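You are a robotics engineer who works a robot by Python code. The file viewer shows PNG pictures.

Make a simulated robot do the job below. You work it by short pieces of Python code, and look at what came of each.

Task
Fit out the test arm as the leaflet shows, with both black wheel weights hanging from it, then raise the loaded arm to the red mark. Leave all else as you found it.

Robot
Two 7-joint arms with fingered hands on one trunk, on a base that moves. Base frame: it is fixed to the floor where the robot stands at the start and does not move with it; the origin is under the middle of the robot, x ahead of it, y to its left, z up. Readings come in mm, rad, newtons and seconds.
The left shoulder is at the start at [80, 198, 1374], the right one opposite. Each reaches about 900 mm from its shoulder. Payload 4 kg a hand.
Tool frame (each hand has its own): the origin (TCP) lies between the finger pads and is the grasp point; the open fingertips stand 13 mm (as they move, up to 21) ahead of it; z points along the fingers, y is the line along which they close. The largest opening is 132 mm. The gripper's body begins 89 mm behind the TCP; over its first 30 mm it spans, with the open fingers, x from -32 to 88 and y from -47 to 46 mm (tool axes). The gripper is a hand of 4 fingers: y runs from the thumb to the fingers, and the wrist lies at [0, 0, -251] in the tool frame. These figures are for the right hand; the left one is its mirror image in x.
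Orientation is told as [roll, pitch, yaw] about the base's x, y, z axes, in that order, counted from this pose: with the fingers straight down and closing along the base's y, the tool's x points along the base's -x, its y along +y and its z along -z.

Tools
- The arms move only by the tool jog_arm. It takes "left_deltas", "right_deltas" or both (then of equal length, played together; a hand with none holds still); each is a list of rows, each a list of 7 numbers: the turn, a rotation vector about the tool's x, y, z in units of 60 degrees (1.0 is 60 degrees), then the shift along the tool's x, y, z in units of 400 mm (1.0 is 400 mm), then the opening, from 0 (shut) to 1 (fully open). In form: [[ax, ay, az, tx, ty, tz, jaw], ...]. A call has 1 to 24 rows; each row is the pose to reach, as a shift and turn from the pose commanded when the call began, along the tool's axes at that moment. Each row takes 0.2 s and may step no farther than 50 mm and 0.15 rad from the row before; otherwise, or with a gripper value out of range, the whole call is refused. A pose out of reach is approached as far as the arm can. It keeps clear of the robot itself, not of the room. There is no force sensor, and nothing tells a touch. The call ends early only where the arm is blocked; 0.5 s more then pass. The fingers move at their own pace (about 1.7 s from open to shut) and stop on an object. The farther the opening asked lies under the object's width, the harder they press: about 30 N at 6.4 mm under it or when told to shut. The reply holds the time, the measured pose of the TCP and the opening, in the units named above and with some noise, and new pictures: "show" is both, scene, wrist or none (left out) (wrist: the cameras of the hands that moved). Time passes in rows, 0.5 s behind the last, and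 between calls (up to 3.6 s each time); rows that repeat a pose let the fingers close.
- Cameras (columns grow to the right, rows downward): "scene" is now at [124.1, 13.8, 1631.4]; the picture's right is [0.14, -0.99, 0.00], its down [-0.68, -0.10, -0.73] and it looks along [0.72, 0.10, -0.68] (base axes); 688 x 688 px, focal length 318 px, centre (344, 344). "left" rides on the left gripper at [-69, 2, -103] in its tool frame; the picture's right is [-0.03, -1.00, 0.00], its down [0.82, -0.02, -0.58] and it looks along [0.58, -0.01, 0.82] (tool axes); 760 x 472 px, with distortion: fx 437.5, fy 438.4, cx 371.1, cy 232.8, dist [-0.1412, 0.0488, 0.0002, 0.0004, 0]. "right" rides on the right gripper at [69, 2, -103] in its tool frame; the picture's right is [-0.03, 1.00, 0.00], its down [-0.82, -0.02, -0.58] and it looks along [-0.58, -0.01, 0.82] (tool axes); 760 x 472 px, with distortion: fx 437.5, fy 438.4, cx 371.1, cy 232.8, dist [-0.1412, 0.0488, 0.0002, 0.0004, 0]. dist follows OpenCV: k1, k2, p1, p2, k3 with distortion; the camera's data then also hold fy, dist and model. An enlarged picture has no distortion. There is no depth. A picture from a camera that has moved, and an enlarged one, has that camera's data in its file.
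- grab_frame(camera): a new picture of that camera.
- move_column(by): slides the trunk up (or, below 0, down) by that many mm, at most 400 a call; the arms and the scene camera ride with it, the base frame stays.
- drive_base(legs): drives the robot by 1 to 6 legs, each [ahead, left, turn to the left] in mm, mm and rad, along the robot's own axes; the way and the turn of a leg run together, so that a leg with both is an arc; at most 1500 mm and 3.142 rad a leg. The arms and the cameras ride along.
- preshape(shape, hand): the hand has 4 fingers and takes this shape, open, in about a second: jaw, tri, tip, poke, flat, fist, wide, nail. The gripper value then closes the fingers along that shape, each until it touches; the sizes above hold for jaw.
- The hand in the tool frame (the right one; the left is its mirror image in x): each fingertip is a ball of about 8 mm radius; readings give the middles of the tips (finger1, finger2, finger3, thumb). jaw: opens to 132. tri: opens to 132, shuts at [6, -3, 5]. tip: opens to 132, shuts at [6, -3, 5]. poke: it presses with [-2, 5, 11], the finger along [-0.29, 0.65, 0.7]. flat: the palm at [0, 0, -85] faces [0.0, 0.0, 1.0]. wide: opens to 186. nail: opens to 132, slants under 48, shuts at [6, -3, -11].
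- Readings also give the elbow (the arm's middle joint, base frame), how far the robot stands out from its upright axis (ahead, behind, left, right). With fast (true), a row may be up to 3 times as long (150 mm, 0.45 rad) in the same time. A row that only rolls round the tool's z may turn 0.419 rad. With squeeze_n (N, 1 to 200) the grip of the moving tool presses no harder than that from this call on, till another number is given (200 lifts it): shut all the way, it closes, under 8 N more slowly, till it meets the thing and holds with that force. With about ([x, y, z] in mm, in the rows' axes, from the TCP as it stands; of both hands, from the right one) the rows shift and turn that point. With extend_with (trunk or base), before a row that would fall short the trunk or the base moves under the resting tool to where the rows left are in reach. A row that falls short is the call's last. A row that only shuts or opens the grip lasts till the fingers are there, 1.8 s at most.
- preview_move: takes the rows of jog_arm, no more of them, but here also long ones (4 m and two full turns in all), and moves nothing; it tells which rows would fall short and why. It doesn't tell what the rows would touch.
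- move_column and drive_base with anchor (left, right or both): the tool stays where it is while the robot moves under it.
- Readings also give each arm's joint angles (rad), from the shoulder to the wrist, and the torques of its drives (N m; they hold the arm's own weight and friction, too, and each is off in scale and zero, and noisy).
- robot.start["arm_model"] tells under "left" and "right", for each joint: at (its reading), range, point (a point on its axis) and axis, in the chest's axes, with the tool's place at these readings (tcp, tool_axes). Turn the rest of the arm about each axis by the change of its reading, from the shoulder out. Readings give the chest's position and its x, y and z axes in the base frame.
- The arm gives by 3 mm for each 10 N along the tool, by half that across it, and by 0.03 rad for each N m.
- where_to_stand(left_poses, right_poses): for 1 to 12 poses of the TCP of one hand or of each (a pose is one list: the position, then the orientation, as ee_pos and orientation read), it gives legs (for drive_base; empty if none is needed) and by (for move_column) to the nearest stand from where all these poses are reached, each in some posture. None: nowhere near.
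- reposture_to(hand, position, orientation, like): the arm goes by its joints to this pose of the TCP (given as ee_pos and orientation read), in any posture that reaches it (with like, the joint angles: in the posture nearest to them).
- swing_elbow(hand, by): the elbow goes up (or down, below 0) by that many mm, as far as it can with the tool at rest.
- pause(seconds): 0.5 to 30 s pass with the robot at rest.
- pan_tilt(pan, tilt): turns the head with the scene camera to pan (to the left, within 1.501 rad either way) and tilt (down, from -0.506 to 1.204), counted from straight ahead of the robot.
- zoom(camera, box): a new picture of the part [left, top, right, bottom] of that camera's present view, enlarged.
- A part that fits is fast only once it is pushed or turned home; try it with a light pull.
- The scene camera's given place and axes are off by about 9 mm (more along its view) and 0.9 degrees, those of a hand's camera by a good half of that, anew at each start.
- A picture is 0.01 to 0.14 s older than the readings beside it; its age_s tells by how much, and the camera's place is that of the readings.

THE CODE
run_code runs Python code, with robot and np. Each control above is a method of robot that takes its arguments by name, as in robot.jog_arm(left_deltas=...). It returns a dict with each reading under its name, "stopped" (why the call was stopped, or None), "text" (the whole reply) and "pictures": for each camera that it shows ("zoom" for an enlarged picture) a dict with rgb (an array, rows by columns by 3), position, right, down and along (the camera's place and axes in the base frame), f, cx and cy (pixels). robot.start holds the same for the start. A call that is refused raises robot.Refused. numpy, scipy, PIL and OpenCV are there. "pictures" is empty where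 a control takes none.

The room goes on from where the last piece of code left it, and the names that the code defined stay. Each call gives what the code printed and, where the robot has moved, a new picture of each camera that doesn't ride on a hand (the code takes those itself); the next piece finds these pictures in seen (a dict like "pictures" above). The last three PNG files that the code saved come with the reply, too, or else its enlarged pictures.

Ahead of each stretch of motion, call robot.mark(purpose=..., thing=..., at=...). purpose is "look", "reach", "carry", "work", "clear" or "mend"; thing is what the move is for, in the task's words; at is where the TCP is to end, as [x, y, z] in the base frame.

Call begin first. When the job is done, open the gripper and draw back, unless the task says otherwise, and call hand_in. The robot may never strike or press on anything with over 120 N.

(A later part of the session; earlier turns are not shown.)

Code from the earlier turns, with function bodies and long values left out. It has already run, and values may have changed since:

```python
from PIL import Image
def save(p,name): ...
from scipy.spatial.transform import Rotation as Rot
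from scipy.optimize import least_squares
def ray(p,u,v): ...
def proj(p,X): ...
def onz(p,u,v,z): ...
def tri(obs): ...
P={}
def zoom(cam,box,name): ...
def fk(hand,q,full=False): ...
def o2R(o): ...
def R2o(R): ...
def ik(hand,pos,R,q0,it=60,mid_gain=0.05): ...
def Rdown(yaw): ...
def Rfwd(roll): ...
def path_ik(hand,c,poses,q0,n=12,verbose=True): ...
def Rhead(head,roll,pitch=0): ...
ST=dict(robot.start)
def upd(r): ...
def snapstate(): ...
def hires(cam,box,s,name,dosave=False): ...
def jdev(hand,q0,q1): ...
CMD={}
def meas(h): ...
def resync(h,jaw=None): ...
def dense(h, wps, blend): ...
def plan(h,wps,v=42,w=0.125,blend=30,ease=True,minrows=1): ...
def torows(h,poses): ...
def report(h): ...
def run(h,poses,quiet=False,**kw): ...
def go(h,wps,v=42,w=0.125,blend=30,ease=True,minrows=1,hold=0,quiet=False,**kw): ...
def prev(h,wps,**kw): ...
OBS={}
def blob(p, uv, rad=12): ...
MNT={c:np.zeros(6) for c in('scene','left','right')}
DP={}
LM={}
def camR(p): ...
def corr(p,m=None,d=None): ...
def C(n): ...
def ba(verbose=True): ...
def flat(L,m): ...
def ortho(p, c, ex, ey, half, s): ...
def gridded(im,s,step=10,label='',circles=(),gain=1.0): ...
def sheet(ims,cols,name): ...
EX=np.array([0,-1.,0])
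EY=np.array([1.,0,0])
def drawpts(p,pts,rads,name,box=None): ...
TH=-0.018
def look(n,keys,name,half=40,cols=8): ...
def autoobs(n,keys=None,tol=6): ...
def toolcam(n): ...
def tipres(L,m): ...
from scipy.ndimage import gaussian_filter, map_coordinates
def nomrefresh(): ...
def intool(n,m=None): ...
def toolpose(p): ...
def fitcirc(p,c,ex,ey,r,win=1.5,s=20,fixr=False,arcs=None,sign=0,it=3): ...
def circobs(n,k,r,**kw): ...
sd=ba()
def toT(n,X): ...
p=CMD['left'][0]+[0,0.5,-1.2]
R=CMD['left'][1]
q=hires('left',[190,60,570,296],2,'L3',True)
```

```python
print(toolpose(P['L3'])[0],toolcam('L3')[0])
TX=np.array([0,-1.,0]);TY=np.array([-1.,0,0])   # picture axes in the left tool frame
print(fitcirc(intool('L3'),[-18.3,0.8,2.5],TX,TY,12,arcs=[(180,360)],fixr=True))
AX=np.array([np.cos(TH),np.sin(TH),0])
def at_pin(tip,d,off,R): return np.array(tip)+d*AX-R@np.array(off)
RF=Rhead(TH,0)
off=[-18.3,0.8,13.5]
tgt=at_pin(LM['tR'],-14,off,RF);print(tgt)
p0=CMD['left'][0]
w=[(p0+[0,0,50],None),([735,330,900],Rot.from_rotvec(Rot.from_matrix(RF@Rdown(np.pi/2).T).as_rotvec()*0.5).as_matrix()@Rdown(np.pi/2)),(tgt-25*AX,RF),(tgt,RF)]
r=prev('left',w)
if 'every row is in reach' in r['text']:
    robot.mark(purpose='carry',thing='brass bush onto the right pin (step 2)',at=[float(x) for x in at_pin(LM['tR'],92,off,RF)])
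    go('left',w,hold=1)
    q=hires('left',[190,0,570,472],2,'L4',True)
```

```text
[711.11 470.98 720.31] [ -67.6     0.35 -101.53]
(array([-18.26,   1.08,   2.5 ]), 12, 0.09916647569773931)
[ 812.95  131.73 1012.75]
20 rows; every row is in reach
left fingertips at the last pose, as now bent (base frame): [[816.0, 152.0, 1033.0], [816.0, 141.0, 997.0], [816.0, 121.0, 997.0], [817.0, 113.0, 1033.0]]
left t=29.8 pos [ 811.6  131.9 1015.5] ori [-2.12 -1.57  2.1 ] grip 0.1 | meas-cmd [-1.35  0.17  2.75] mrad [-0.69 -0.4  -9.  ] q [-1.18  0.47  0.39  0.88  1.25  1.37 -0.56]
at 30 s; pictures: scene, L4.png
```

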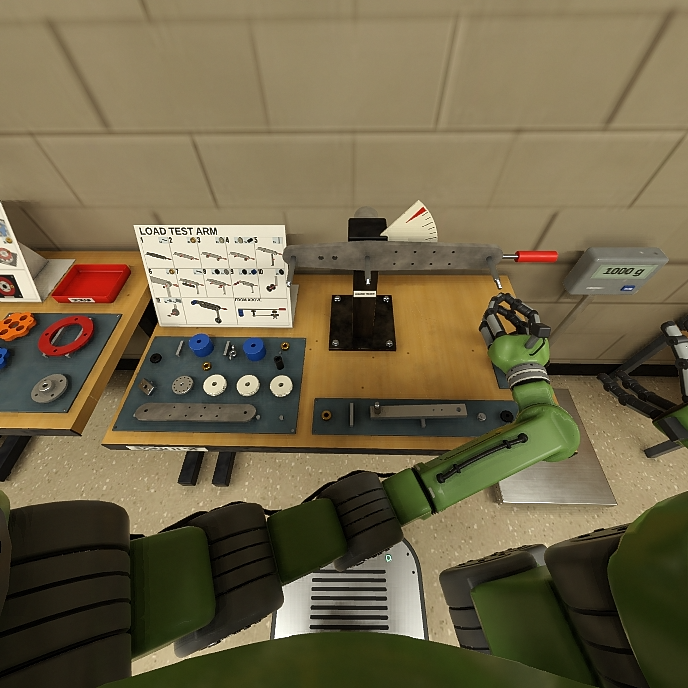

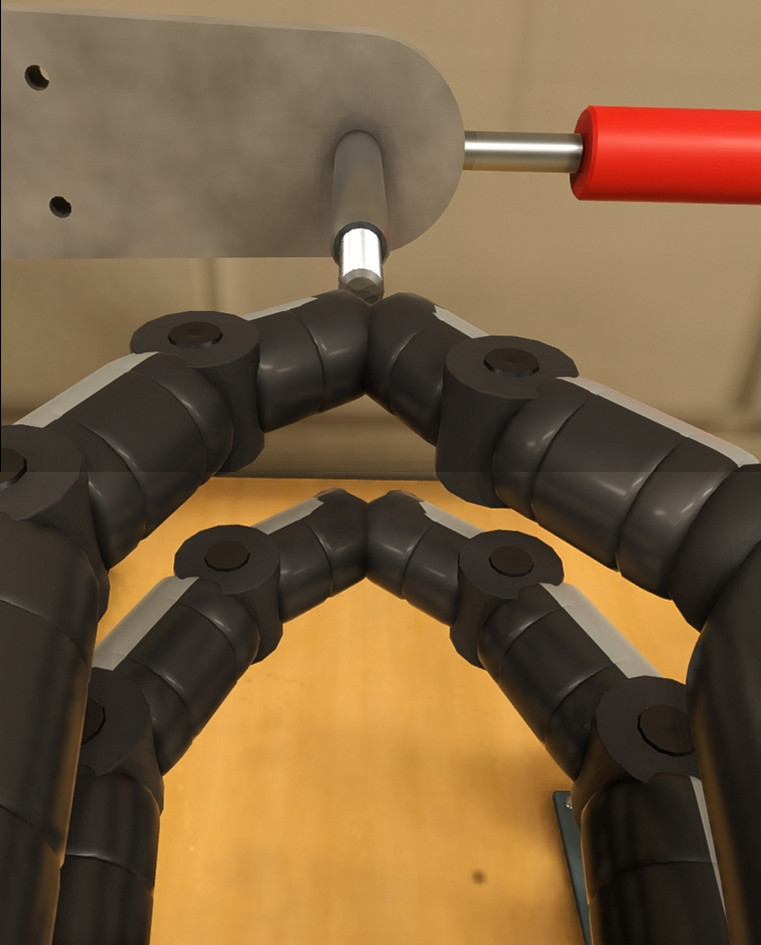

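```python
print(ST['left_fingertips'])
q=hires('scene',[270,370,385,485],6,'S5')
q=hires('right',[304,150,456,350],5,'R5')
q=hires('scene',[450,240,565,355],6,'S5b')
a=gridded(ortho(C('S5'),[709,488.5,718.5],EX,EY,40,8),8,gain=1.5)
b=np.array(Image.fromarray(P['R5']['rgb']).rotate(-90,expand=True).resize((840,640)))
sheet([a,b,P['S5b']['rgb'][:640]],3,'a1.png')
```

```text
[[-18.1, 6.1, 4.1], [18.2, 5.3, 4.9], [17.9, -5.4, 5.6], [-17.9, -4.2, 3.9]]
at 30 s; pictures: none, as the robot has not moved
```

View /workdir/runs/start0/a1.png

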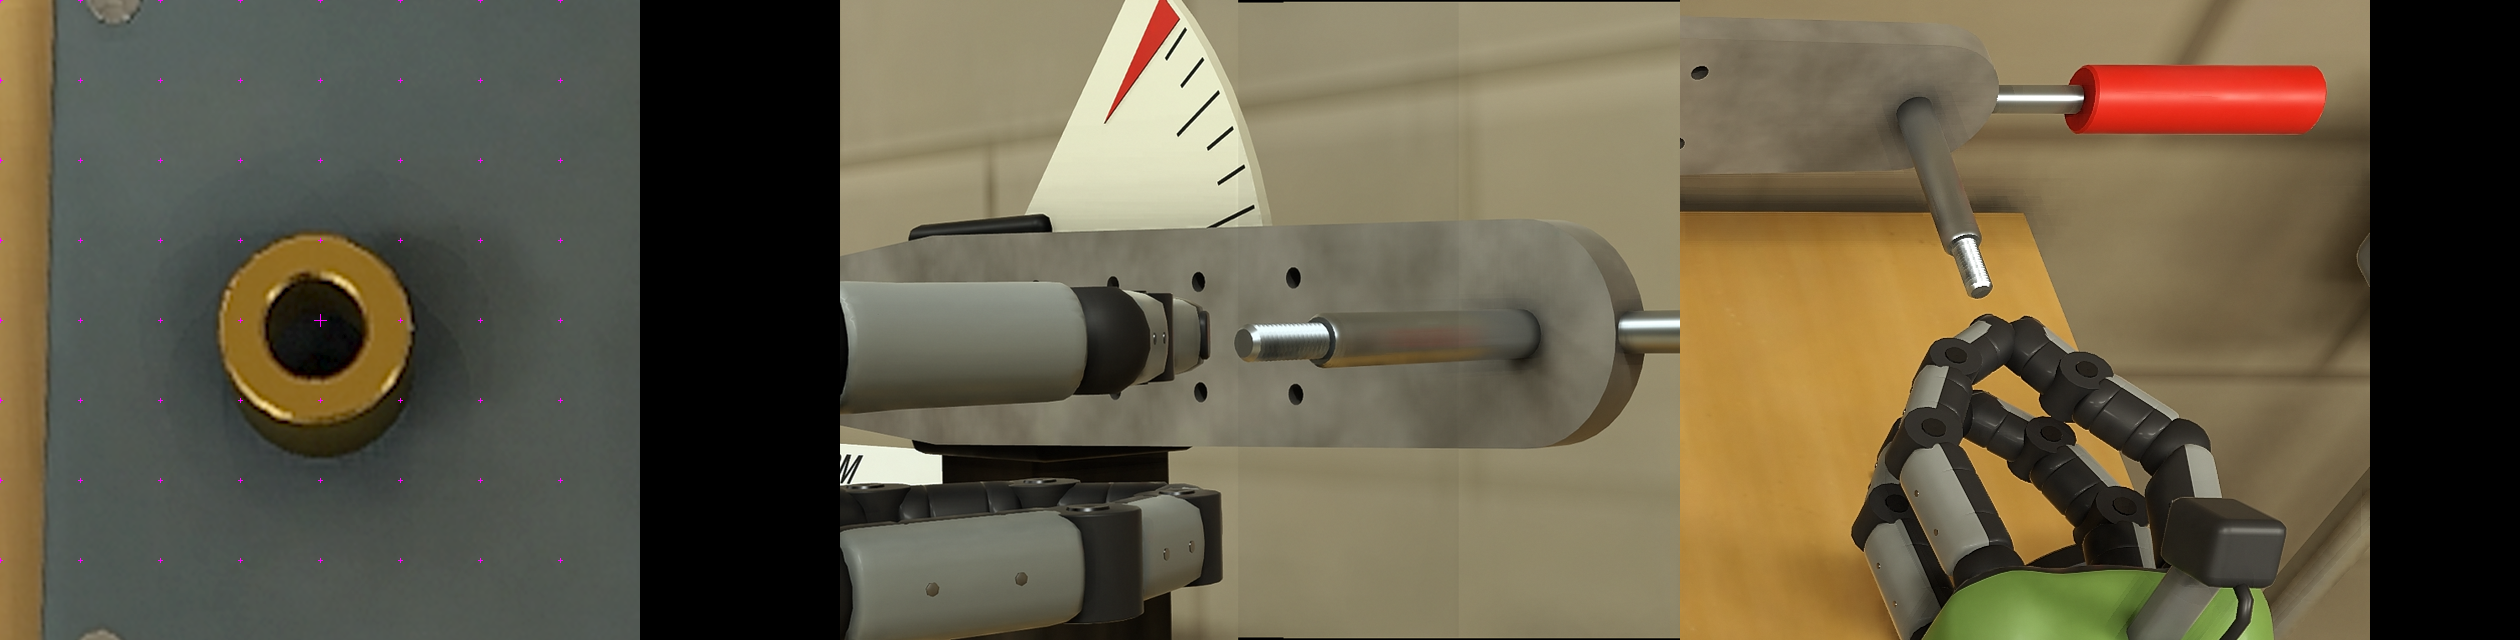

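```python
FX=np.array([np.sin(TH),-np.cos(TH),0]);FY=np.array([0,0,1.])   # picture axes on the arm's face
OBS[('L3','fBL')]=np.array([718.5,25.0])
OBS[('L3','fFL')]=proj(C('L3'),fitcirc(C('L3'),LM['fFL'],EX,EY,3.4,arcs=[(-60,60)],fixr=True)[0]);del OBS[('L3','fFL')]
OBS[('L4','h4')]=np.array([37.3,77.5]);OBS[('L4','g4')]=np.array([60.3,207.3]);OBS[('L4','k3')]=blob(P['L4'],(478,877),16);OBS[('L4','wBL')]=np.array([569.5,803.5])
autoobs('R5',['h4','g4','h3','g3'],tol=9);autoobs('S5b',['h4','k3'],tol=6)
ims=[]
for n in ['L4','R5','R4','R3','S5b','S4','S3']:
    ims.append(gridded(ortho(C(n),LM['tR'],FX,FY,7,20),20,step=2,label=n,circles=[3],gain=1.2))
sheet(ims,7,'a1.png')
```

```text
R5 ['h4', 'g4', 'h3', 'g3']
S5b ['h4']
at 30 s; pictures: a1.png
```

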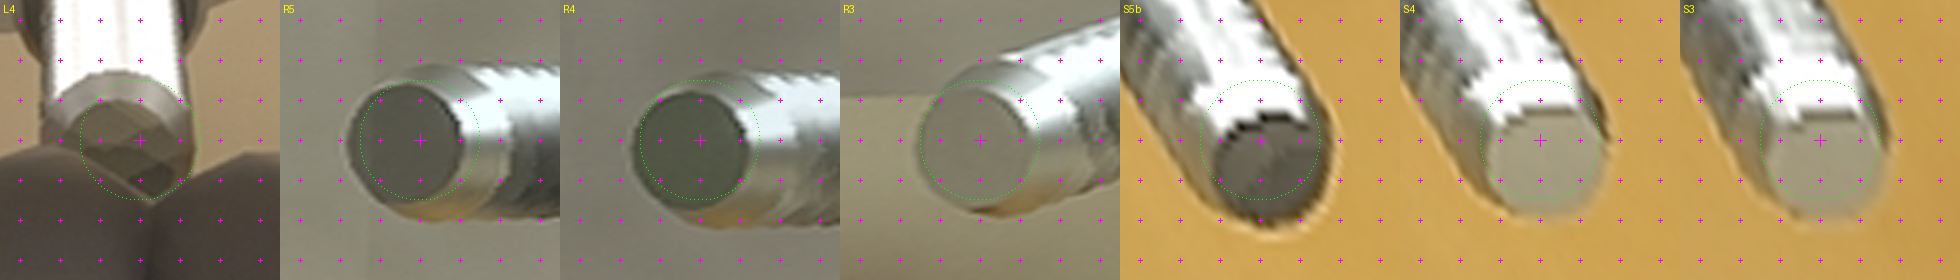

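View /workdir/runs/start0/a1.png

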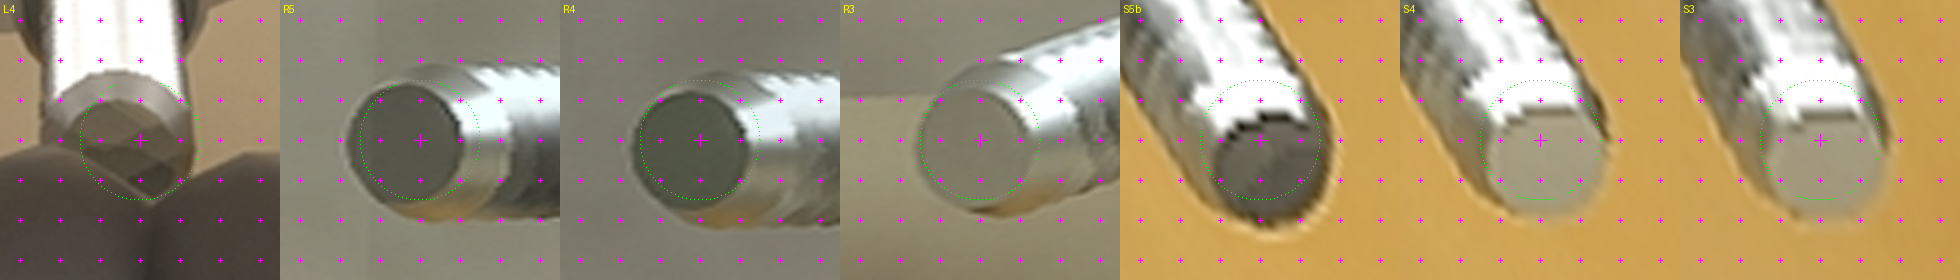

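```python
def setobs(n,k,dx,dy,ex=None,ey=None):
    OBS[(n,k)]=proj(C(n),LM[k]+dx*(FX if ex is None else ex)+dy*(FY if ey is None else ey))
for n,d in {'L4':(-.95,-.45),'R5':(-.8,-.05),'R4':(-.45,-.4),'R3':(-.25,-.15),'S5b':(.3,-1.25),'S4':(.2,-1.1),'S3':(.1,-1.15)}.items(): setobs(n,'tR',*d)
del OBS[('S1','tR')]
class DD(dict):
    def get(self,k,d=None): return self[k] if k in self else np.array([.6,.6,.6,1.2,1.2,1.2])
SIG=DD()
nomrefresh();sd=ba();print(tipres(None,MNT)*5)
for k in ['tL','tM','tR','h1','k4','fBL','bushC']: print(k,LM[k],sd[k])
def toolest(n):
    # best tool pose for a hand picture, after adjustment
    c=C(n);ct=intool(n);Rt=camR(c)@camR(ct).T;return c['position']-Rt@ct['position'],Rt
for n in ['L1','L2','L3','L4']: print(n,toolest(n)[0],toolpose(P[n])[0],P[n]['st']['left_ee_pos'])
robot.mark(purpose='mend',thing='brass bush that slipped out of the pinch',at=[708,470,712])
r=upd(robot.preshape(shape='nail',hand='left'));CMD['left'][2]=1.0
p,R,_=CMD['left'];run('left',[(p,R,34/132)]);print(ST['left_fingertips'])
q=hires('left',[190,40,570,276],2,'L5');q=hires('scene',[470,275,547,352],9,'S6');q=hires('right',[304,200,456,294],5,'R6')
sheet([P['L5']['rgb'],P['S6']['rgb'][:472],np.rot90(P['R6']['rgb'],-1)[150:622]],3,'b1.png')
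```

```text
scene [  1.22  -5.85  -6.49  -3.3  -12.05   4.58] +- [1.14 1.4  1.38 1.6  1.3  1.52]
left [-2.98 -2.34 -1.67  8.94 11.79 -0.56] +- [0.38 0.37 0.66 1.89 2.05 1.89]
right [-2.27 -0.69 -3.79 -2.04 -2.92 -1.95] +- [0.83 0.82 1.06 1.6  1.38 1.59]
L1 6 rms 0.72 worst 1.5 bushC [-0.37  0.14 -0.4  -0.7  -0.69  1.08]
L2 3 rms 0.31 worst 0.4 bushC [ 0.09 -0.17  0.29 -0.06 -0.18 -0.36]
L3 1 rms 0.03 worst 0.0 fBL [-0.49 -0.16  0.14  0.04 -0.23 -0.11]
L4 5 rms 90.65 worst 202.7 k3 [-0.43  0.04  0.04  1.02  0.87 -0.54]
R0 15 rms 0.56 worst 1.6 wBL [-0.1   0.46  0.11 -1.12 -0.32 -0.58]
R3 18 rms 0.57 worst 1.0 tM [ 0.15 -0.07 -0.1   0.52 -0.3   0.79]
R4 9 rms 0.18 worst 0.3 h4 [-0.12 -0.14 -0.04  0.22  0.23 -0.21]
R5 5 rms 0.22 worst 0.3 tR [ 0.01 -0.24 -0.01  0.21  0.28 -0.06]
S1 42 rms 0.85 worst 2.7 lTR [-0.15  0.11  0.51  0.15  0.15 -0.22]
S3 43 rms 0.67 worst 1.8 wBL [ 0.1   0.12 -0.23 -0.09 -0.01 -0.23]
S4 16 rms 0.34 worst 0.9 k3 [ 0.1  -0.25 -0.26 -0.27 -0.21  0.49]
S5b 2 rms 0.17 worst 0.2 h4 [-0.03 -0.04 -0.01  0.17 -0.08  0.03]
[-0.9   3.67  3.57  3.2  -0.   -3.47  6.61 -3.96]
tL [ 852.52  552.16 1030.09] [0.77 0.69 0.93]
tM [ 854.35  391.94 1030.68] [0.64 0.6  0.76]
tR [ 840.72  133.26 1030.69] [0.52 0.55 0.62]
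h1 [ 935.12  330.86 1046.26] [0.61 0.58 0.72]
k4 [795.78 393.71 700.05] [0.54 0.51 0.73]
fBL [755.41 515.88 707.21] [0.48 0.49 0.7 ]
bushC [709.09 488.5  717.32] [0.42 0.53 0.8 ]
L1 [709.97 472.74 801.45] [710.43 472.71 800.99] [710.6 474.  801. ]
L2 [709.35 470.14 720.92] [709.28 470.17 721.25] [708.4 470.7 720.2]
L3 [710.64 471.06 720.08] [711.16 471.02 720.28] [709.5 472.5 721.7]
L4 [ 811.82  131.71 1014.08] [ 811.73  131.39 1014.03] [ 811.6  131.9 1015.5]
left t=33.8 pos [ 812.   132.  1015.3] ori [-1.71 -1.57  1.68] grip 33.9 | meas-cmd [-0.95  0.27  2.55] mrad [-2.78 -0.31 -8.  ] q [-1.18  0.47  0.39  0.88  1.25  1.37 -0.56]
[[-18.1, 25.8, -11.0], [18.1, 24.8, -11.3], [17.7, -25.4, -10.9], [-17.5, -25.4, -10.7]]
at 34 s; pictures: scene
```

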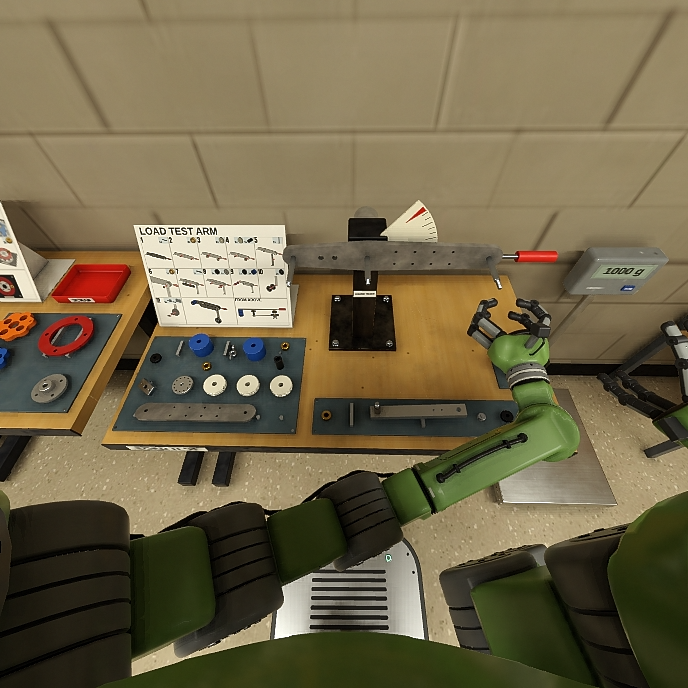

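```python
OBS[('L4','k1')]=OBS.pop(('L4','k3'))
nomrefresh();sd=ba();print(tipres(None,MNT)*5)
for k in ['tL','tM','tR','h1','k4','fBL','bushC']: print(k,LM[k],sd[k])
for n in ['L1','L2','L3','L4']: print(n,toolest(n)[0],toolpose(P[n])[0],P[n]['st']['left_ee_pos'])
a=gridded(ortho(intool('L5'),[-18,0,-5],[0,-1,0],[0,0,1],(50,30),8),8,step=5,gain=1.5,label='left cam, plane x=-18, centre z=-5')
t,R=toolpose(P['L5'])
b=gridded(ortho(C('S6'),t+R@[-18,0,-5],-R[:,1],R[:,2],(50,30),8),8,step=5,gain=1.5,label='scene')
sheet([a,b],2,'b2.png')
```

```text
scene [  0.76  -5.08  -6.45  -2.54 -11.26   4.89] +- [1.11 1.36 1.36 1.56 1.26 1.47]
left [-2.36 -2.81 -1.54  5.66  7.97  0.4 ] +- [0.37 0.36 0.66 1.74 1.87 1.81]
right [-2.02 -1.01 -4.12 -2.46 -3.3  -1.52] +- [0.82 0.8  1.04 1.57 1.37 1.55]
L1 6 rms 0.66 worst 1.4 bushC [-0.2  -0.05 -0.36 -0.35 -0.23  0.52]
L2 3 rms 0.29 worst 0.4 bushC [ 0.08 -0.12  0.3  -0.07 -0.09 -0.53]
L3 1 rms 0.03 worst 0.0 fBL [-0.49 -0.12  0.15  0.02 -0.23 -0.1 ]
L4 5 rms 0.23 worst 0.4 wBL [-0.15  0.06  0.02  0.62  0.43  0.18]
R0 15 rms 0.25 worst 0.5 k1 [-0.08  0.36 -0.08 -1.1  -0.61 -0.51]
R3 18 rms 0.54 worst 1.0 tM [ 0.22 -0.02  0.03  0.59 -0.33  0.63]
R4 9 rms 0.21 worst 0.5 tR [-0.16 -0.12 -0.    0.19  0.38 -0.17]
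R5 5 rms 0.31 worst 0.6 tR [-0.03 -0.23  0.    0.14  0.43 -0.01]
S1 42 rms 0.81 worst 2.8 lTR [-0.21  0.2   0.45 -0.02 -0.05 -0.1 ]
S3 43 rms 0.56 worst 1.3 bushC [ 0.2   0.03 -0.21 -0.11 -0.13 -0.01]
S4 16 rms 0.32 worst 0.6 tR [ 0.03 -0.2  -0.23 -0.1   0.01  0.3 ]
S5b 2 rms 0.08 worst 0.1 tR [ 0.   -0.08 -0.02  0.18  0.02 -0.13]
[-2.74  4.4   2.91  3.09 -0.43 -3.34  6.63 -4.1 ]
tL [ 852.34  551.95 1030.13] [0.76 0.68 0.92]
tM [ 854.21  391.78 1030.63] [0.64 0.59 0.76]
tR [ 840.57  132.92 1030.61] [0.5  0.52 0.61]
h1 [ 934.95  330.65 1046.22] [0.6  0.56 0.72]
k4 [795.55 393.43 700.53] [0.53 0.5  0.72]
fBL [755.51 515.7  707.13] [0.48 0.49 0.69]
bushC [709.27 488.43 717.18] [0.41 0.53 0.79]
L1 [710.21 472.93 801.27] [710.45 472.72 800.98] [710.6 474.  801. ]
L2 [709.38 470.11 720.93] [709.31 470.18 721.24] [708.4 470.7 720.2]
L3 [710.67 471.03 720.08] [711.18 471.03 720.27] [709.5 472.5 721.7]
L4 [ 811.77  131.46 1014.05] [ 811.74  131.36 1014.05] [ 811.6  131.9 1015.5]
at 34 s; pictures: b2.png
```

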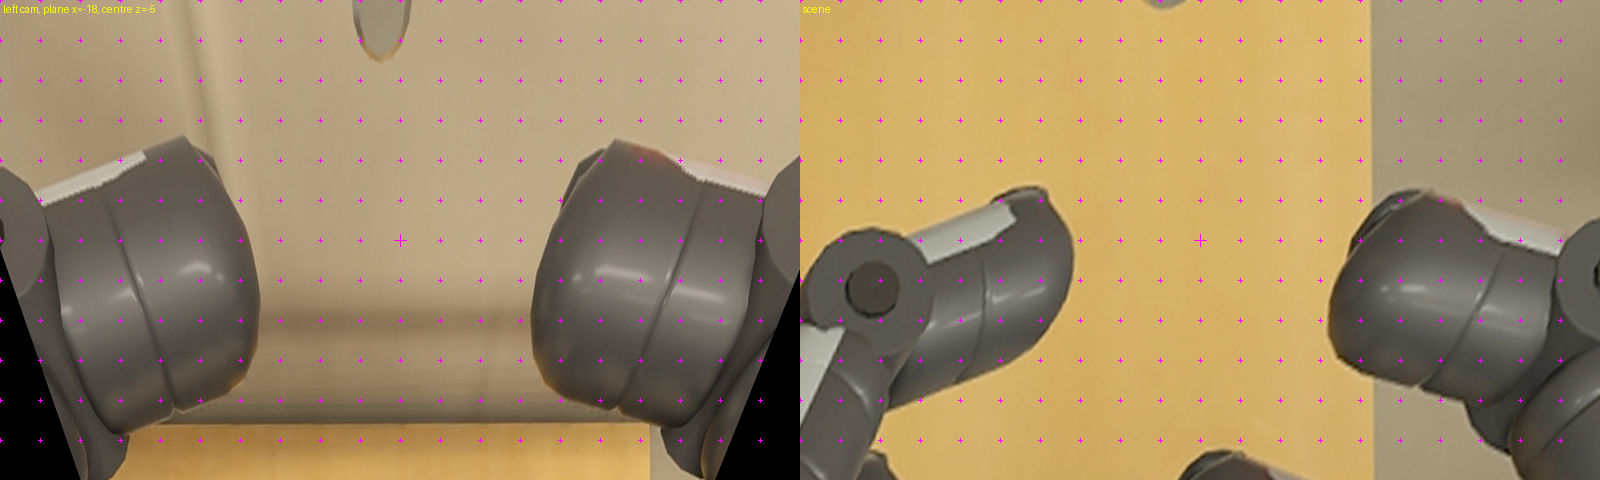

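```python
q=hires('right',[320,230,440,305],6,'R6');q=hires('scene',[478,293,528,327],12,'S6')
g=lambda im,k=1.5:(255*(im/255.)**(1/k)).astype(np.uint8)
sheet([g(np.rot90(P['R6']['rgb'],-1)[:688]),g(P['S6']['rgb'])],2,'b3.png')
```

```text
at 34 s; pictures: b3.png
```

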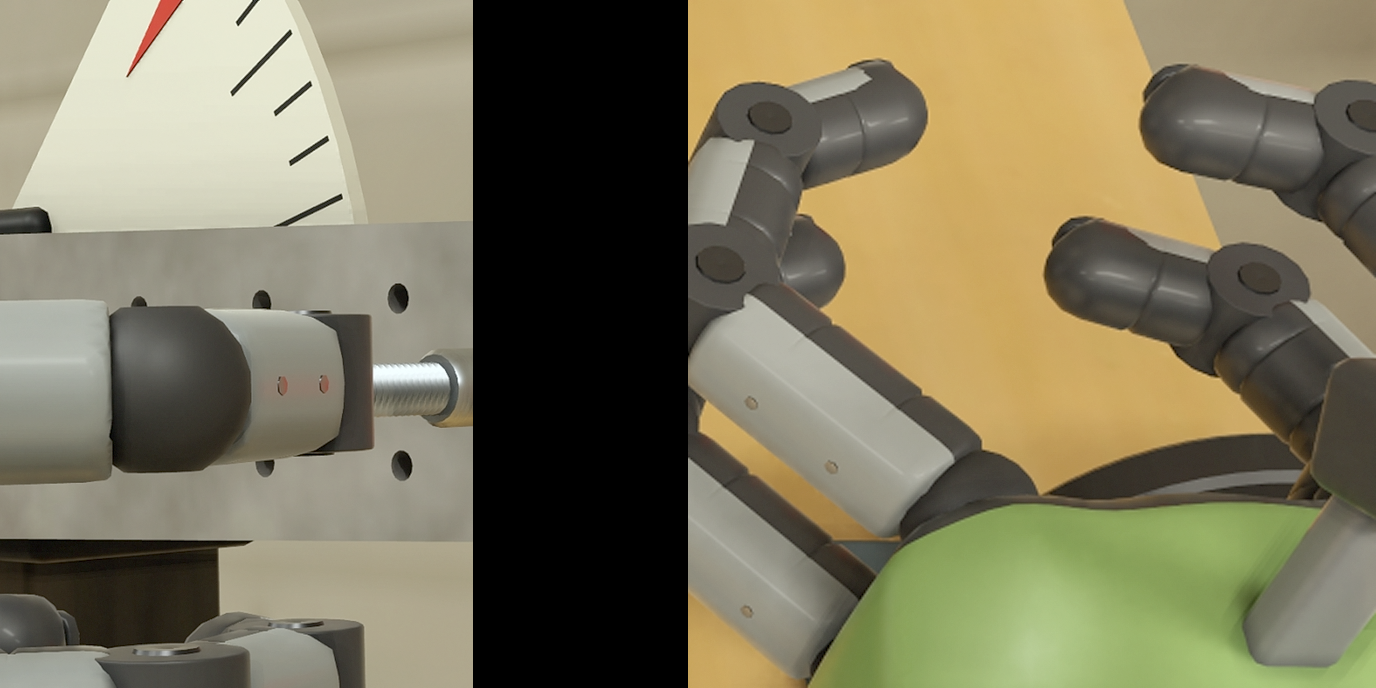

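```python
robot.mark(purpose='mend',thing='brass bush that slipped out of the pinch',at=[709,489,717])
r=upd(robot.preshape(shape='jaw',hand='left'));CMD['left'][2]=1.0
def mid(Ra,Rb,s=0.5): return Rot.from_rotvec(Rot.from_matrix(Rb@Ra.T).as_rotvec()*s).as_matrix()@Ra
RD=Rdown(np.pi/2)
p0=CMD['left'][0]
w=[(p0-30*AX,RF,0.8),([735,330,900],mid(RF,RD),0.3),([708.7,489.2,770],RD,0.16),([708.7,489.2,725],RD,0.16)]
poses=plan('left',w);p,R,j=poses[-1];poses+=[(p+[0,0,-5],R,j),(p+[0,0,-9],R,j)]
print(len(poses));run('left',poses)
q=hires('left',[190,0,570,354],2,'L6',True);print(toolpose(q)[0],ST['left_fingertips'])
```

```text
22
left t=39.5 pos [708.1 489.6 719.7] ori [-0.    0.    1.56] grip 22.0 | meas-cmd [-0.6  0.4  3.7] mrad [-1.01 -3.   -8.79] q [-0.39 -0.07  0.41  1.53  2.26  2.36 -0.51]
[707.66 489.04 720.47] [[-18.3, 18.8, 5.9], [17.8, 17.7, 5.2], [18.2, -18.4, 5.6], [-18.1, -17.6, 5.3]]
at 40 s; pictures: scene, L6.png
```

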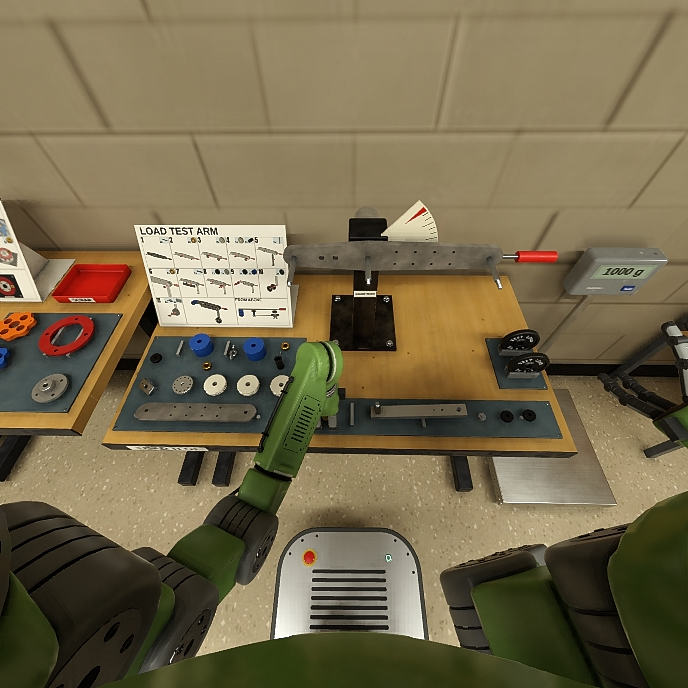

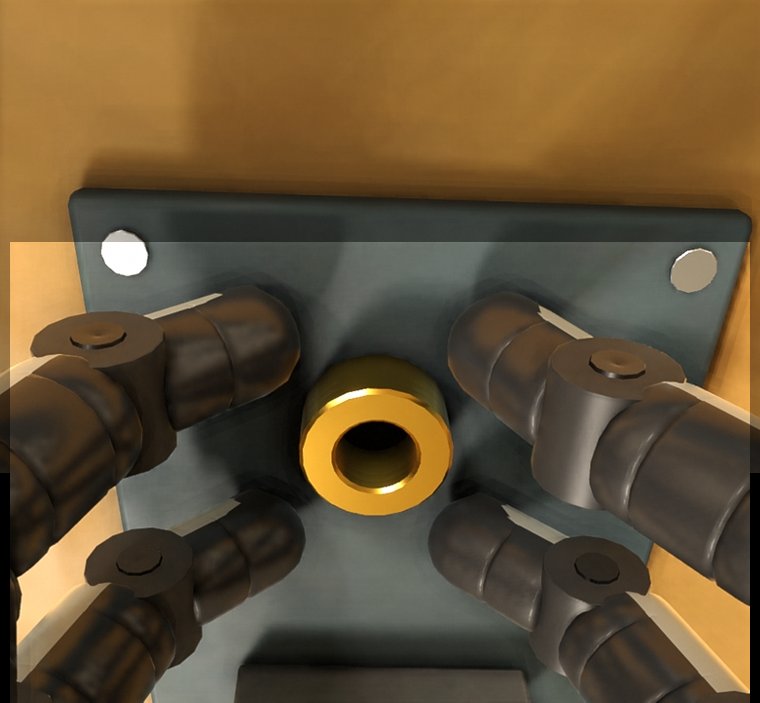

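```python
OBS[('L6','fFL')]=np.array([125,253.3]);OBS[('L6','fBL')]=np.array([694.5,270.5])
p,R,_=CMD['left'];p=p+[0,0,1]
run('left',[(p,R,0.0)]*4,squeeze_n=15);print(ST['left_fingertips'])
q=hires('left',[253,130,507,288],3,'L7')
run('left',[(p+[0,0,z],R,0.0) for z in (6,14,22)]);print(ST['left_fingertips'])
q=hires('left',[253,130,507,288],3,'L8')
sheet([P['L7']['rgb'],P['L8']['rgb']],2,'b1.png')
```

```text
left t=40.8 pos [709.1 489.4 720.1] ori [-0.01  0.    1.56] grip 0.3 | meas-cmd [0.4 0.2 3.1] mrad [-2.02 -4.99 -8.79] q [-0.38 -0.08  0.41  1.53  2.26  2.36 -0.51]
[[-19.0, 7.7, 4.7], [18.6, 6.9, 4.7], [17.6, -7.2, 5.2], [-18.5, -6.1, 5.3]]
left t=41.7 pos [708.8 490.9 740.4] ori [-0.01 -0.    1.56] grip 0.3 | meas-cmd [0.1 1.7 1.4] mrad [ 0.98 -5.   -8.8 ] q [-0.38 -0.1   0.48  1.54  2.18  2.47 -0.59]
[[-18.2, 5.8, 5.2], [18.2, 4.8, 5.0], [17.6, -5.3, 5.0], [-17.3, -4.5, 4.3]]
at 42 s; pictures: scene, b1.png
```

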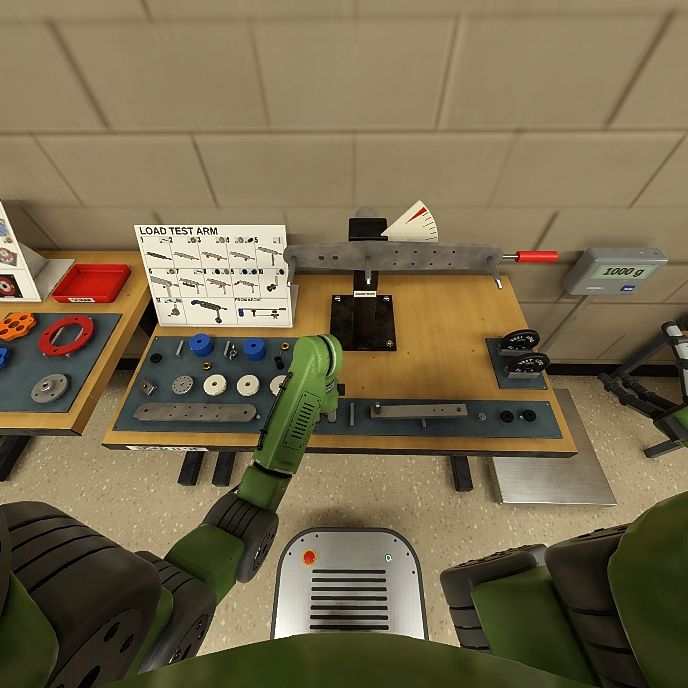

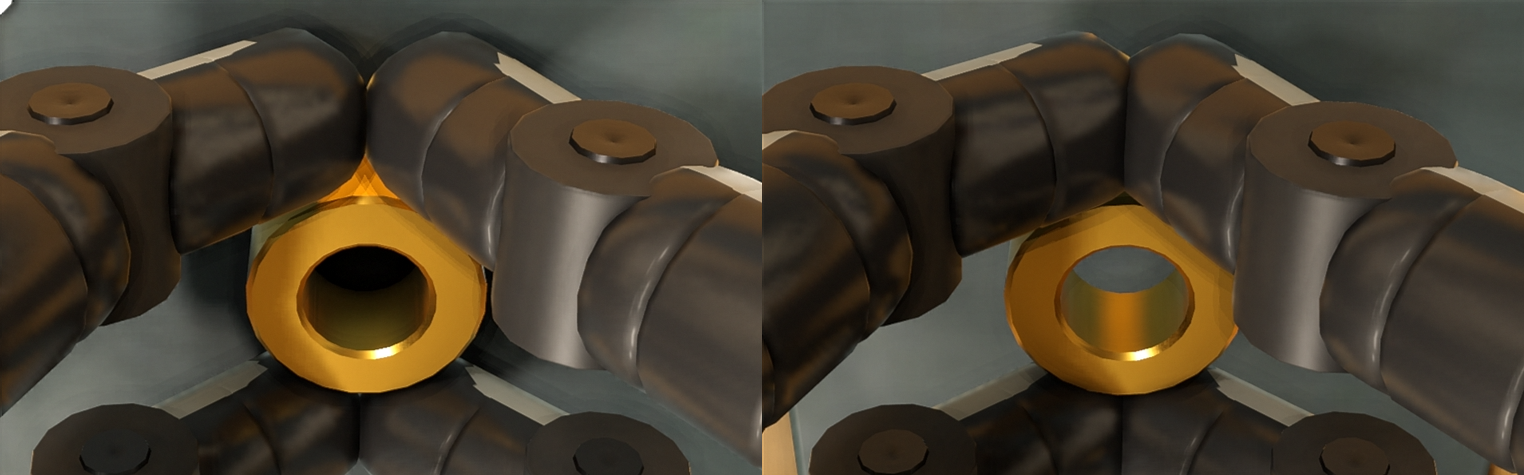

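```python
for n in ['L7','L8']:
    for z in [2.5,3.5]: print(n,z,fitcirc(intool(n),[0,0,z],TX,TY,6.9,win=1.0))
off=[0,0,13.0]
tgt=at_pin(LM['tR'],-12,off,RF)+[0.5,0,-1.3];print(tgt)
robot.mark(purpose='carry',thing='brass bush onto the right pin (step 2)',at=[float(x) for x in at_pin(LM['tR'],90,off,RF)])
p0=CMD['left'][0]
w=[(p0+[0,0,40],None),([735,330,900],mid(RD,RF)),(tgt-25*AX,RF),(tgt,RF)]
go('left',w,hold=1)
def views(tag,box_l=(253,60,507,296),box_s=None,box_r=None):
    hires('left',list(box_l),3,'L'+tag);ims=[P['L'+tag]['rgb']]
    return ims
hires('left',[190,0,570,354],2,'L9');hires('right',[320,200,440,300],6,'R9');hires('scene',[465,250,542,327],9,'S9')
sheet([g(P['L9']['rgb'],1.2),g(np.rot90(P['R9']['rgb'],-1)[:700],1.2)],2,'b1.png')
```

```text
L7 2.5 (array([0.24, 0.6 , 2.5 ]), np.float64(6.267584923926825), 0.015006522554223523)
L7 3.5 (array([0.91, 0.56, 3.5 ]), np.float64(6.344881542094185), 0.026553780408563377)
L8 2.5 (array([0.25, 0.85, 2.5 ]), np.float64(6.5028336605056785), 0.059934198002840944)
L8 3.5 (array([0.93, 0.84, 3.5 ]), np.float64(6.552790629284517), 0.04664995908982039)
[ 816.07  133.37 1029.31]
left t=46.2 pos [ 813.8  134.  1029.8] ori [ 1.31 -1.57 -1.34] grip 0.3 | meas-cmd [-2.27  0.63  0.49] mrad [ 0.77  0.19 -8.  ] q [-1.17  0.46  0.43  0.88  1.27  1.37 -0.61]
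at 46 s; pictures: scene, b1.png
```

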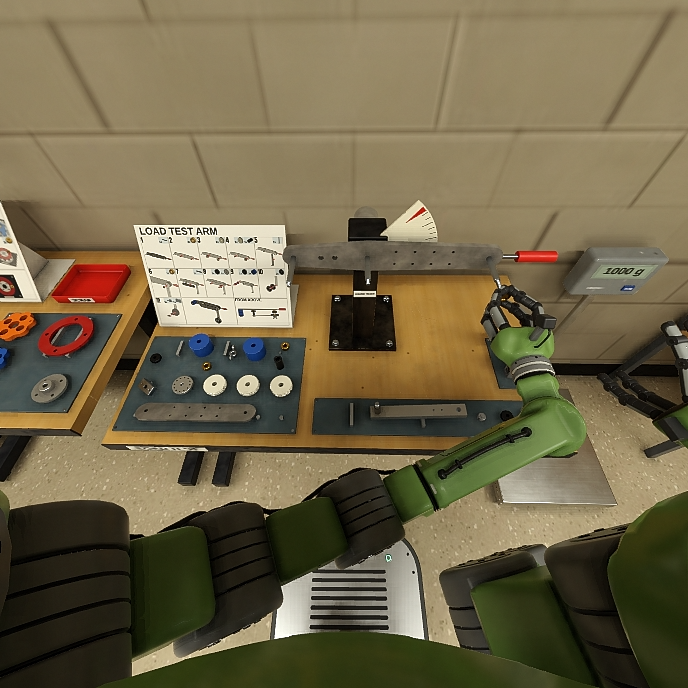

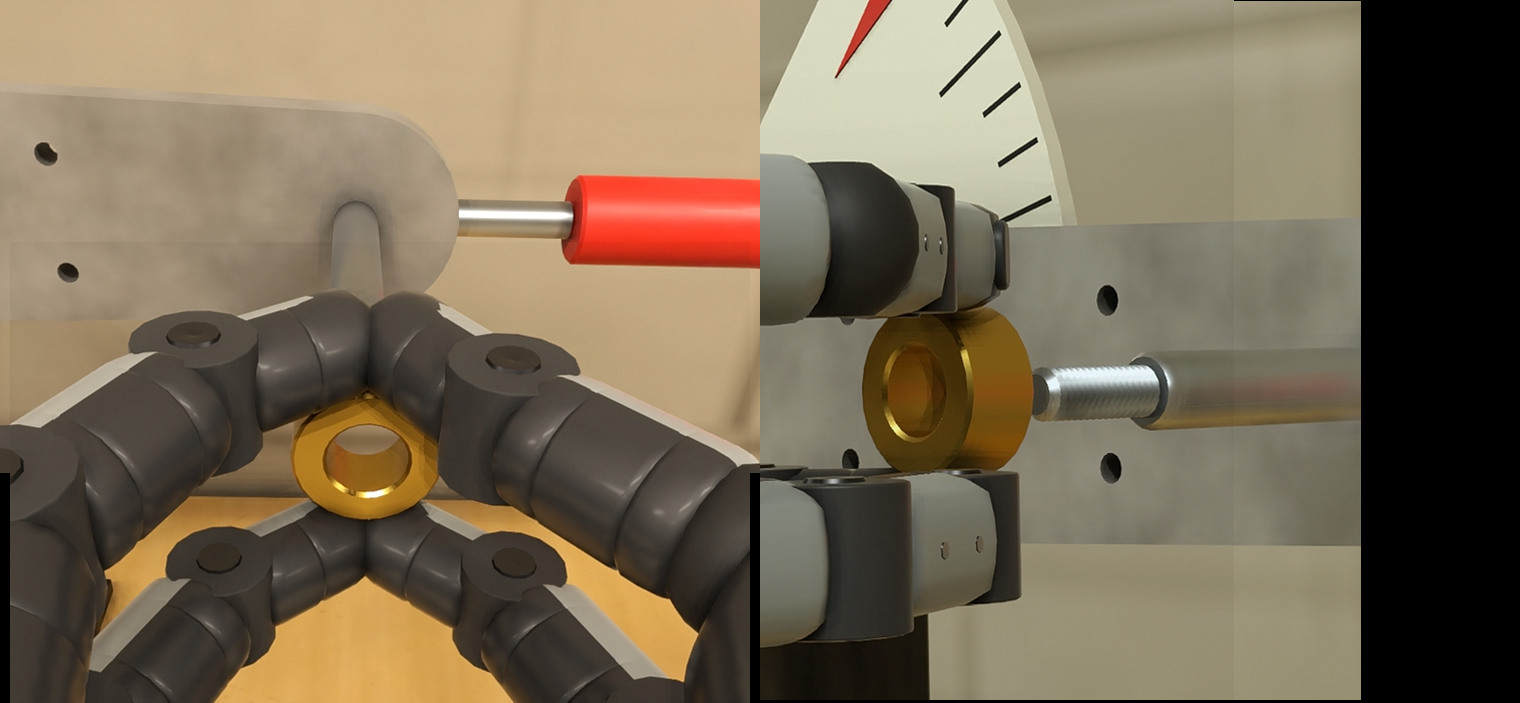

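```python
def udir(c,X,ax=None):
    ax=AX if ax is None else ax
    v=np.array(X)-c['position'];u=np.cross(ax,v);u/=np.linalg.norm(u)
    return u if u[np.argmax(np.abs(u))]>0 else -u
def pinline(n,tip,s0,s1,r,win=1.6):
    c=C(n);X=np.array(tip)+AX*(s0+s1)/2;u=udir(c,X)
    im=ortho(c,X,u,AX,(r+win+1.5,(s1-s0)/2),20).astype(float)
    pr=gaussian_filter(np.sqrt(im),(0,1.5,0));gr=np.linalg.norm(np.gradient(pr,axis=1),axis=2).mean(0)
    a=(np.arange(im.shape[1])+.5)/20-(r+win+1.5)
    best=max(((np.sqrt(np.interp(d-rr,a,gr)*np.interp(d+rr,a,gr))),d,rr) for d in np.arange(-win,win,0.02) for rr in np.arange(r-0.25,r+0.26,0.05))
    return best[1],best[2],u,im.astype(np.uint8)
def fixpose(n,keys=None,tol=9):
    autoobs(n,keys,tol);ks=[k for (a,k) in OBS if a==n and k in LM]
    if not ks: return
    f=lambda d:np.r_[np.ravel((np.atleast_2d(proj(corr(P[n],None,d),[LM[k] for k in ks]))-np.array([OBS[(n,k)] for k in ks]))/(P[n]['f']/1900*1.2)),d/np.array([.6,.6,.6,1.2,1.2,1.2])]
    s=least_squares(f,np.zeros(6),loss='soft_l1');DP[n]=s.x;print('  pose fix',n,s.x,'res',s.fun[:-6])
fixpose('L9',['h4','g4']);fixpose('R9',['h4','g4'])
t,R=toolest('L9');print('tool',t,R[:,2])
ims=[]
X=t+R@[0.4,0.7,3]
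res=[]
for n,s0,s1,r in [('L9',55,85,6),('R9',24,45,6)]:
    c,rr,e=fitcirc(C(n),X,FX,FY,6.6,win=1.2);d,pr,u,im=pinline(n,LM['tR'],s0,s1,r)
    print(n,'hole',c,rr,e,'hole off',(c-LM['tR'])@u,'pin off',d,pr,'u',u);res.append((C(n),*proj(C(n),c)))
    ims+=[gridded(ortho(C(n),c,FX,FY,14,15),15,step=5,circles=[rr,12],gain=1.3)]
H,e=tri(res);print(H,e,'rel',(H-LM['tR'])@np.stack([AX,-FX,FY],1),'in tool',R.T@(H-t))
sheet(ims,2,'b1.png')
```

```text
L9 ['h4', 'g4']
  pose fix L9 [-1.53  0.47 -0.28 -0.4  -0.84 -0.11] res [ 0.54 -0.52 -1.1   0.86]
R9 ['h4', 'g4']
  pose fix R9 [ 0.05 -0.12 -0.    0.23  0.11  0.  ] res [-0.01 -0.11  0.06  0.01]
tool [ 814.59  131.09 1031.65] [ 1.   -0.02 -0.  ]
L9 hole [ 817.61  131.94 1030.54] 6.960042193172831 0.037516881280944325 hole off -1.3869781494653564 pin off -0.21999999999999886 5.999999999999999 u [ 0.02  1.   -0.04]
R9 hole [ 817.62  132.5  1031.34] 6.3159216906414395 0.02181610272908152 hole off 0.7136935761003804 pin off -0.359999999999999 5.949999999999999 u [0.   0.02 1.  ]
[ 816.95  131.91 1031.21] [0.19 0.19] rel [-23.59  -1.44   0.6 ] in tool [0.44 0.88 2.34]
at 46 s; pictures: b1.png
```

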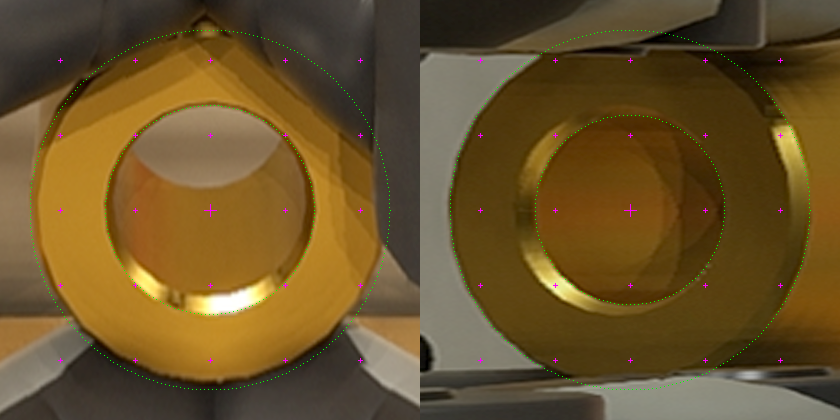

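```python
RFc=Rhead(TH+0.006,0)
p0=CMD['left'][0]+[0,1.1,-1.0]
go('left',[(p0+6*AX,RFc),(p0+30*AX,RFc)],v=10,blend=0)
def check(tag,pin,Xt,r,sL=(55,85),sR=(24,45),rp=6,hand='left',side='right',boxS=(320,170,440,330),keys=['h4','g4'],show=True,win=1.2,arcsL=None,arcsR=None):
    nL,nR='H'+tag,'V'+tag
    hires(hand,[190,0,570,354],2,nL)
    t,R=toolpose(P[nL]);X=t+R@np.array(Xt)
    fixpose(nL,keys);t,R=toolest(nL);X=t+R@np.array(Xt)
    res=[];ims=[];out=[]
    lst=[(nL,sL,arcsL)]
    if side:
        hires(side,list(boxS),6,nR);lst.append((nR,sR,arcsR))
    for n,ss,arcs in lst:
        c,rr,e=fitcirc(C(n),X,FX,FY,r,win=win,arcs=arcs);d,pr,u,im=pinline(n,LM[pin],*ss,rp)
        print(n,'r %.2f e %.2f'%(rr,e),'hole-pin %.2f'%((c-LM[pin])@u-d),'(pin %.2f r %.2f)'%(d,pr),'u',u,'rel',(c-LM[pin])@np.stack([AX,-FX,FY],1));res.append((C(n),*proj(C(n),c)))
        ims.append(gridded(ortho(C(n),c,FX,FY,14,12),12,step=5,circles=[rr],gain=1.3))
    print('tool',t,'rel',(t-LM[pin])@np.stack([AX,-FX,FY],1),'axis',1000*R[:,2]@np.stack([-FX,FY],1))
    if side:
        H,e=tri(res);print('tri rel',(H-LM[pin])@np.stack([AX,-FX,FY],1),e,'in tool',R.T@(H-t))
    if show:
        a=np.concatenate(ims,0);b=[g(P[nL]['rgb'],1.2)]
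        if side: b.append(g(np.rot90(P[nR]['rgb'],-1 if side=='right' else 1),1.2))
        S=[a]+b;h=max(i.shape[0] for i in S)
        I=Image.fromarray(np.concatenate([np.pad(i,((0,h-i.shape[0]),(0,0),(0,0))) for i in S],1));I.thumbnail((1500,700));I.save('c%s.png'%tag)
check('10','tR',[0.4,0.8,2.5],6.6,sL=(70,88),sR=(30,50))
```

```text
left t=47.7 pos [ 845.6  133.8 1029. ] ori [ 1.11 -1.57 -1.13] grip 0.3 | meas-cmd [-0.47 -0.13  0.69] mrad [ 0.72  0.34 -5.  ] q [-1.12  0.53  0.39  0.82  1.29  1.32 -0.56]
H10 ['g4']
  pose fix H10 [-0.57  0.22 -0.12 -0.15 -0.39 -0.13] res [-0.15  0.08]
H10 r 6.87 e 0.03 hole-pin 1.06 (pin -0.32 r 6.00) u [ 0.02  1.   -0.05] rel [ 5.68  0.72 -0.33]
V10 r 6.42 e 0.06 hole-pin 0.28 (pin -0.28 r 5.95) u [0.   0.02 1.  ] rel [ 5.68 -0.01  0.  ]
tool [ 843.74  132.69 1030.66] rel [ 3.18 -0.17  0.05] axis [ 3.32 -0.05]
tri rel [ 5.96  0.59 -0.22] [0.29 0.29] in tool [0.27 0.76 2.79]
at 48 s; pictures: scene, c10.png
```

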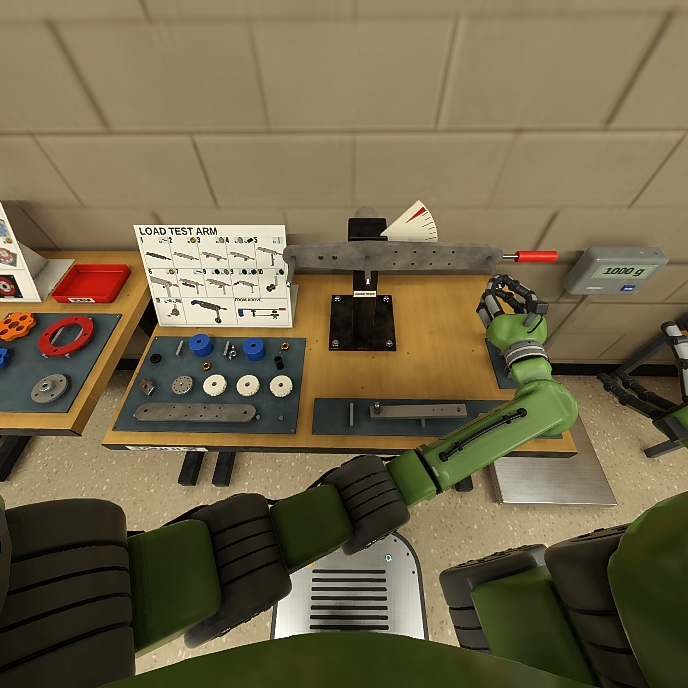

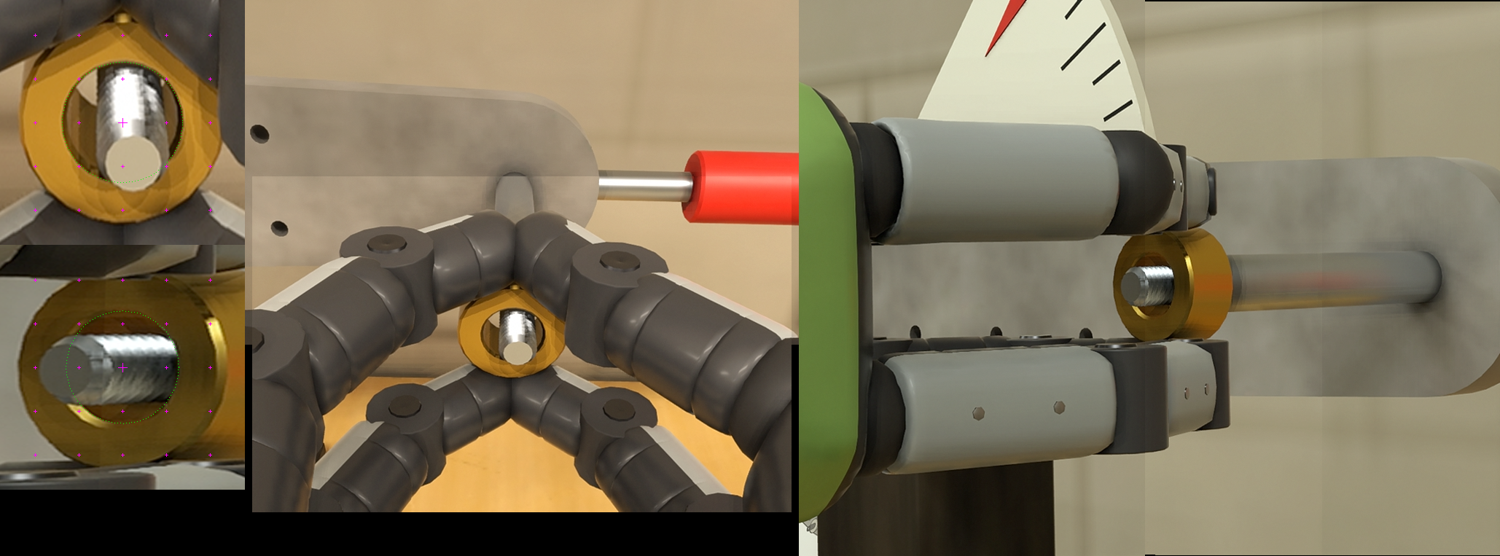

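```python
p0=CMD['left'][0]+[0,-0.8,-0.2]
run('left',[(p0+s*AX,RFc,0) for s in (1,3,6,10,18,30,44,58,68,73,75.5,75.5)])
hires('left',[190,0,570,354],2,'L11');hires('right',[320,130,440,290],6,'R11')
t,R=toolpose(P['L11']);print((t-LM['tR'])@np.stack([AX,-FX,FY],1))
print(fitcirc(intool('L11'),[0.4,0.8,2.5],TX,TY,11.4,win=0.8,arcs=[(160,200),(300,20)],fixr=True))
def duo(a,b,name,rot=-1,size=(1400,640)):
    S=[g(P[a]['rgb'],1.2),g(np.rot90(P[b]['rgb'],rot),1.2)];h=max(i.shape[0] for i in S)
    I=Image.fromarray(np.concatenate([np.pad(i,((0,h-i.shape[0]),(0,0),(0,0))) for i in S],1));I.thumbnail(size);I.save(name)
duo('L11','R11','b1.png')
```

```text
left t=50.6 pos [ 917.7  131.5 1030.2] ori [ 0.9  -1.57 -0.91] grip 0.3 | meas-cmd [-3.85 -0.27  2.09] mrad [ 3.    2.33 -4.  ] q [-1.01  0.77  0.24  0.61  1.28  1.17 -0.38]
[76.72 -1.48 -1.06]
(array([1.03, 0.84, 2.5 ]), 11.4, 0.13208950068290387)
at 51 s; pictures: scene, b1.png
```

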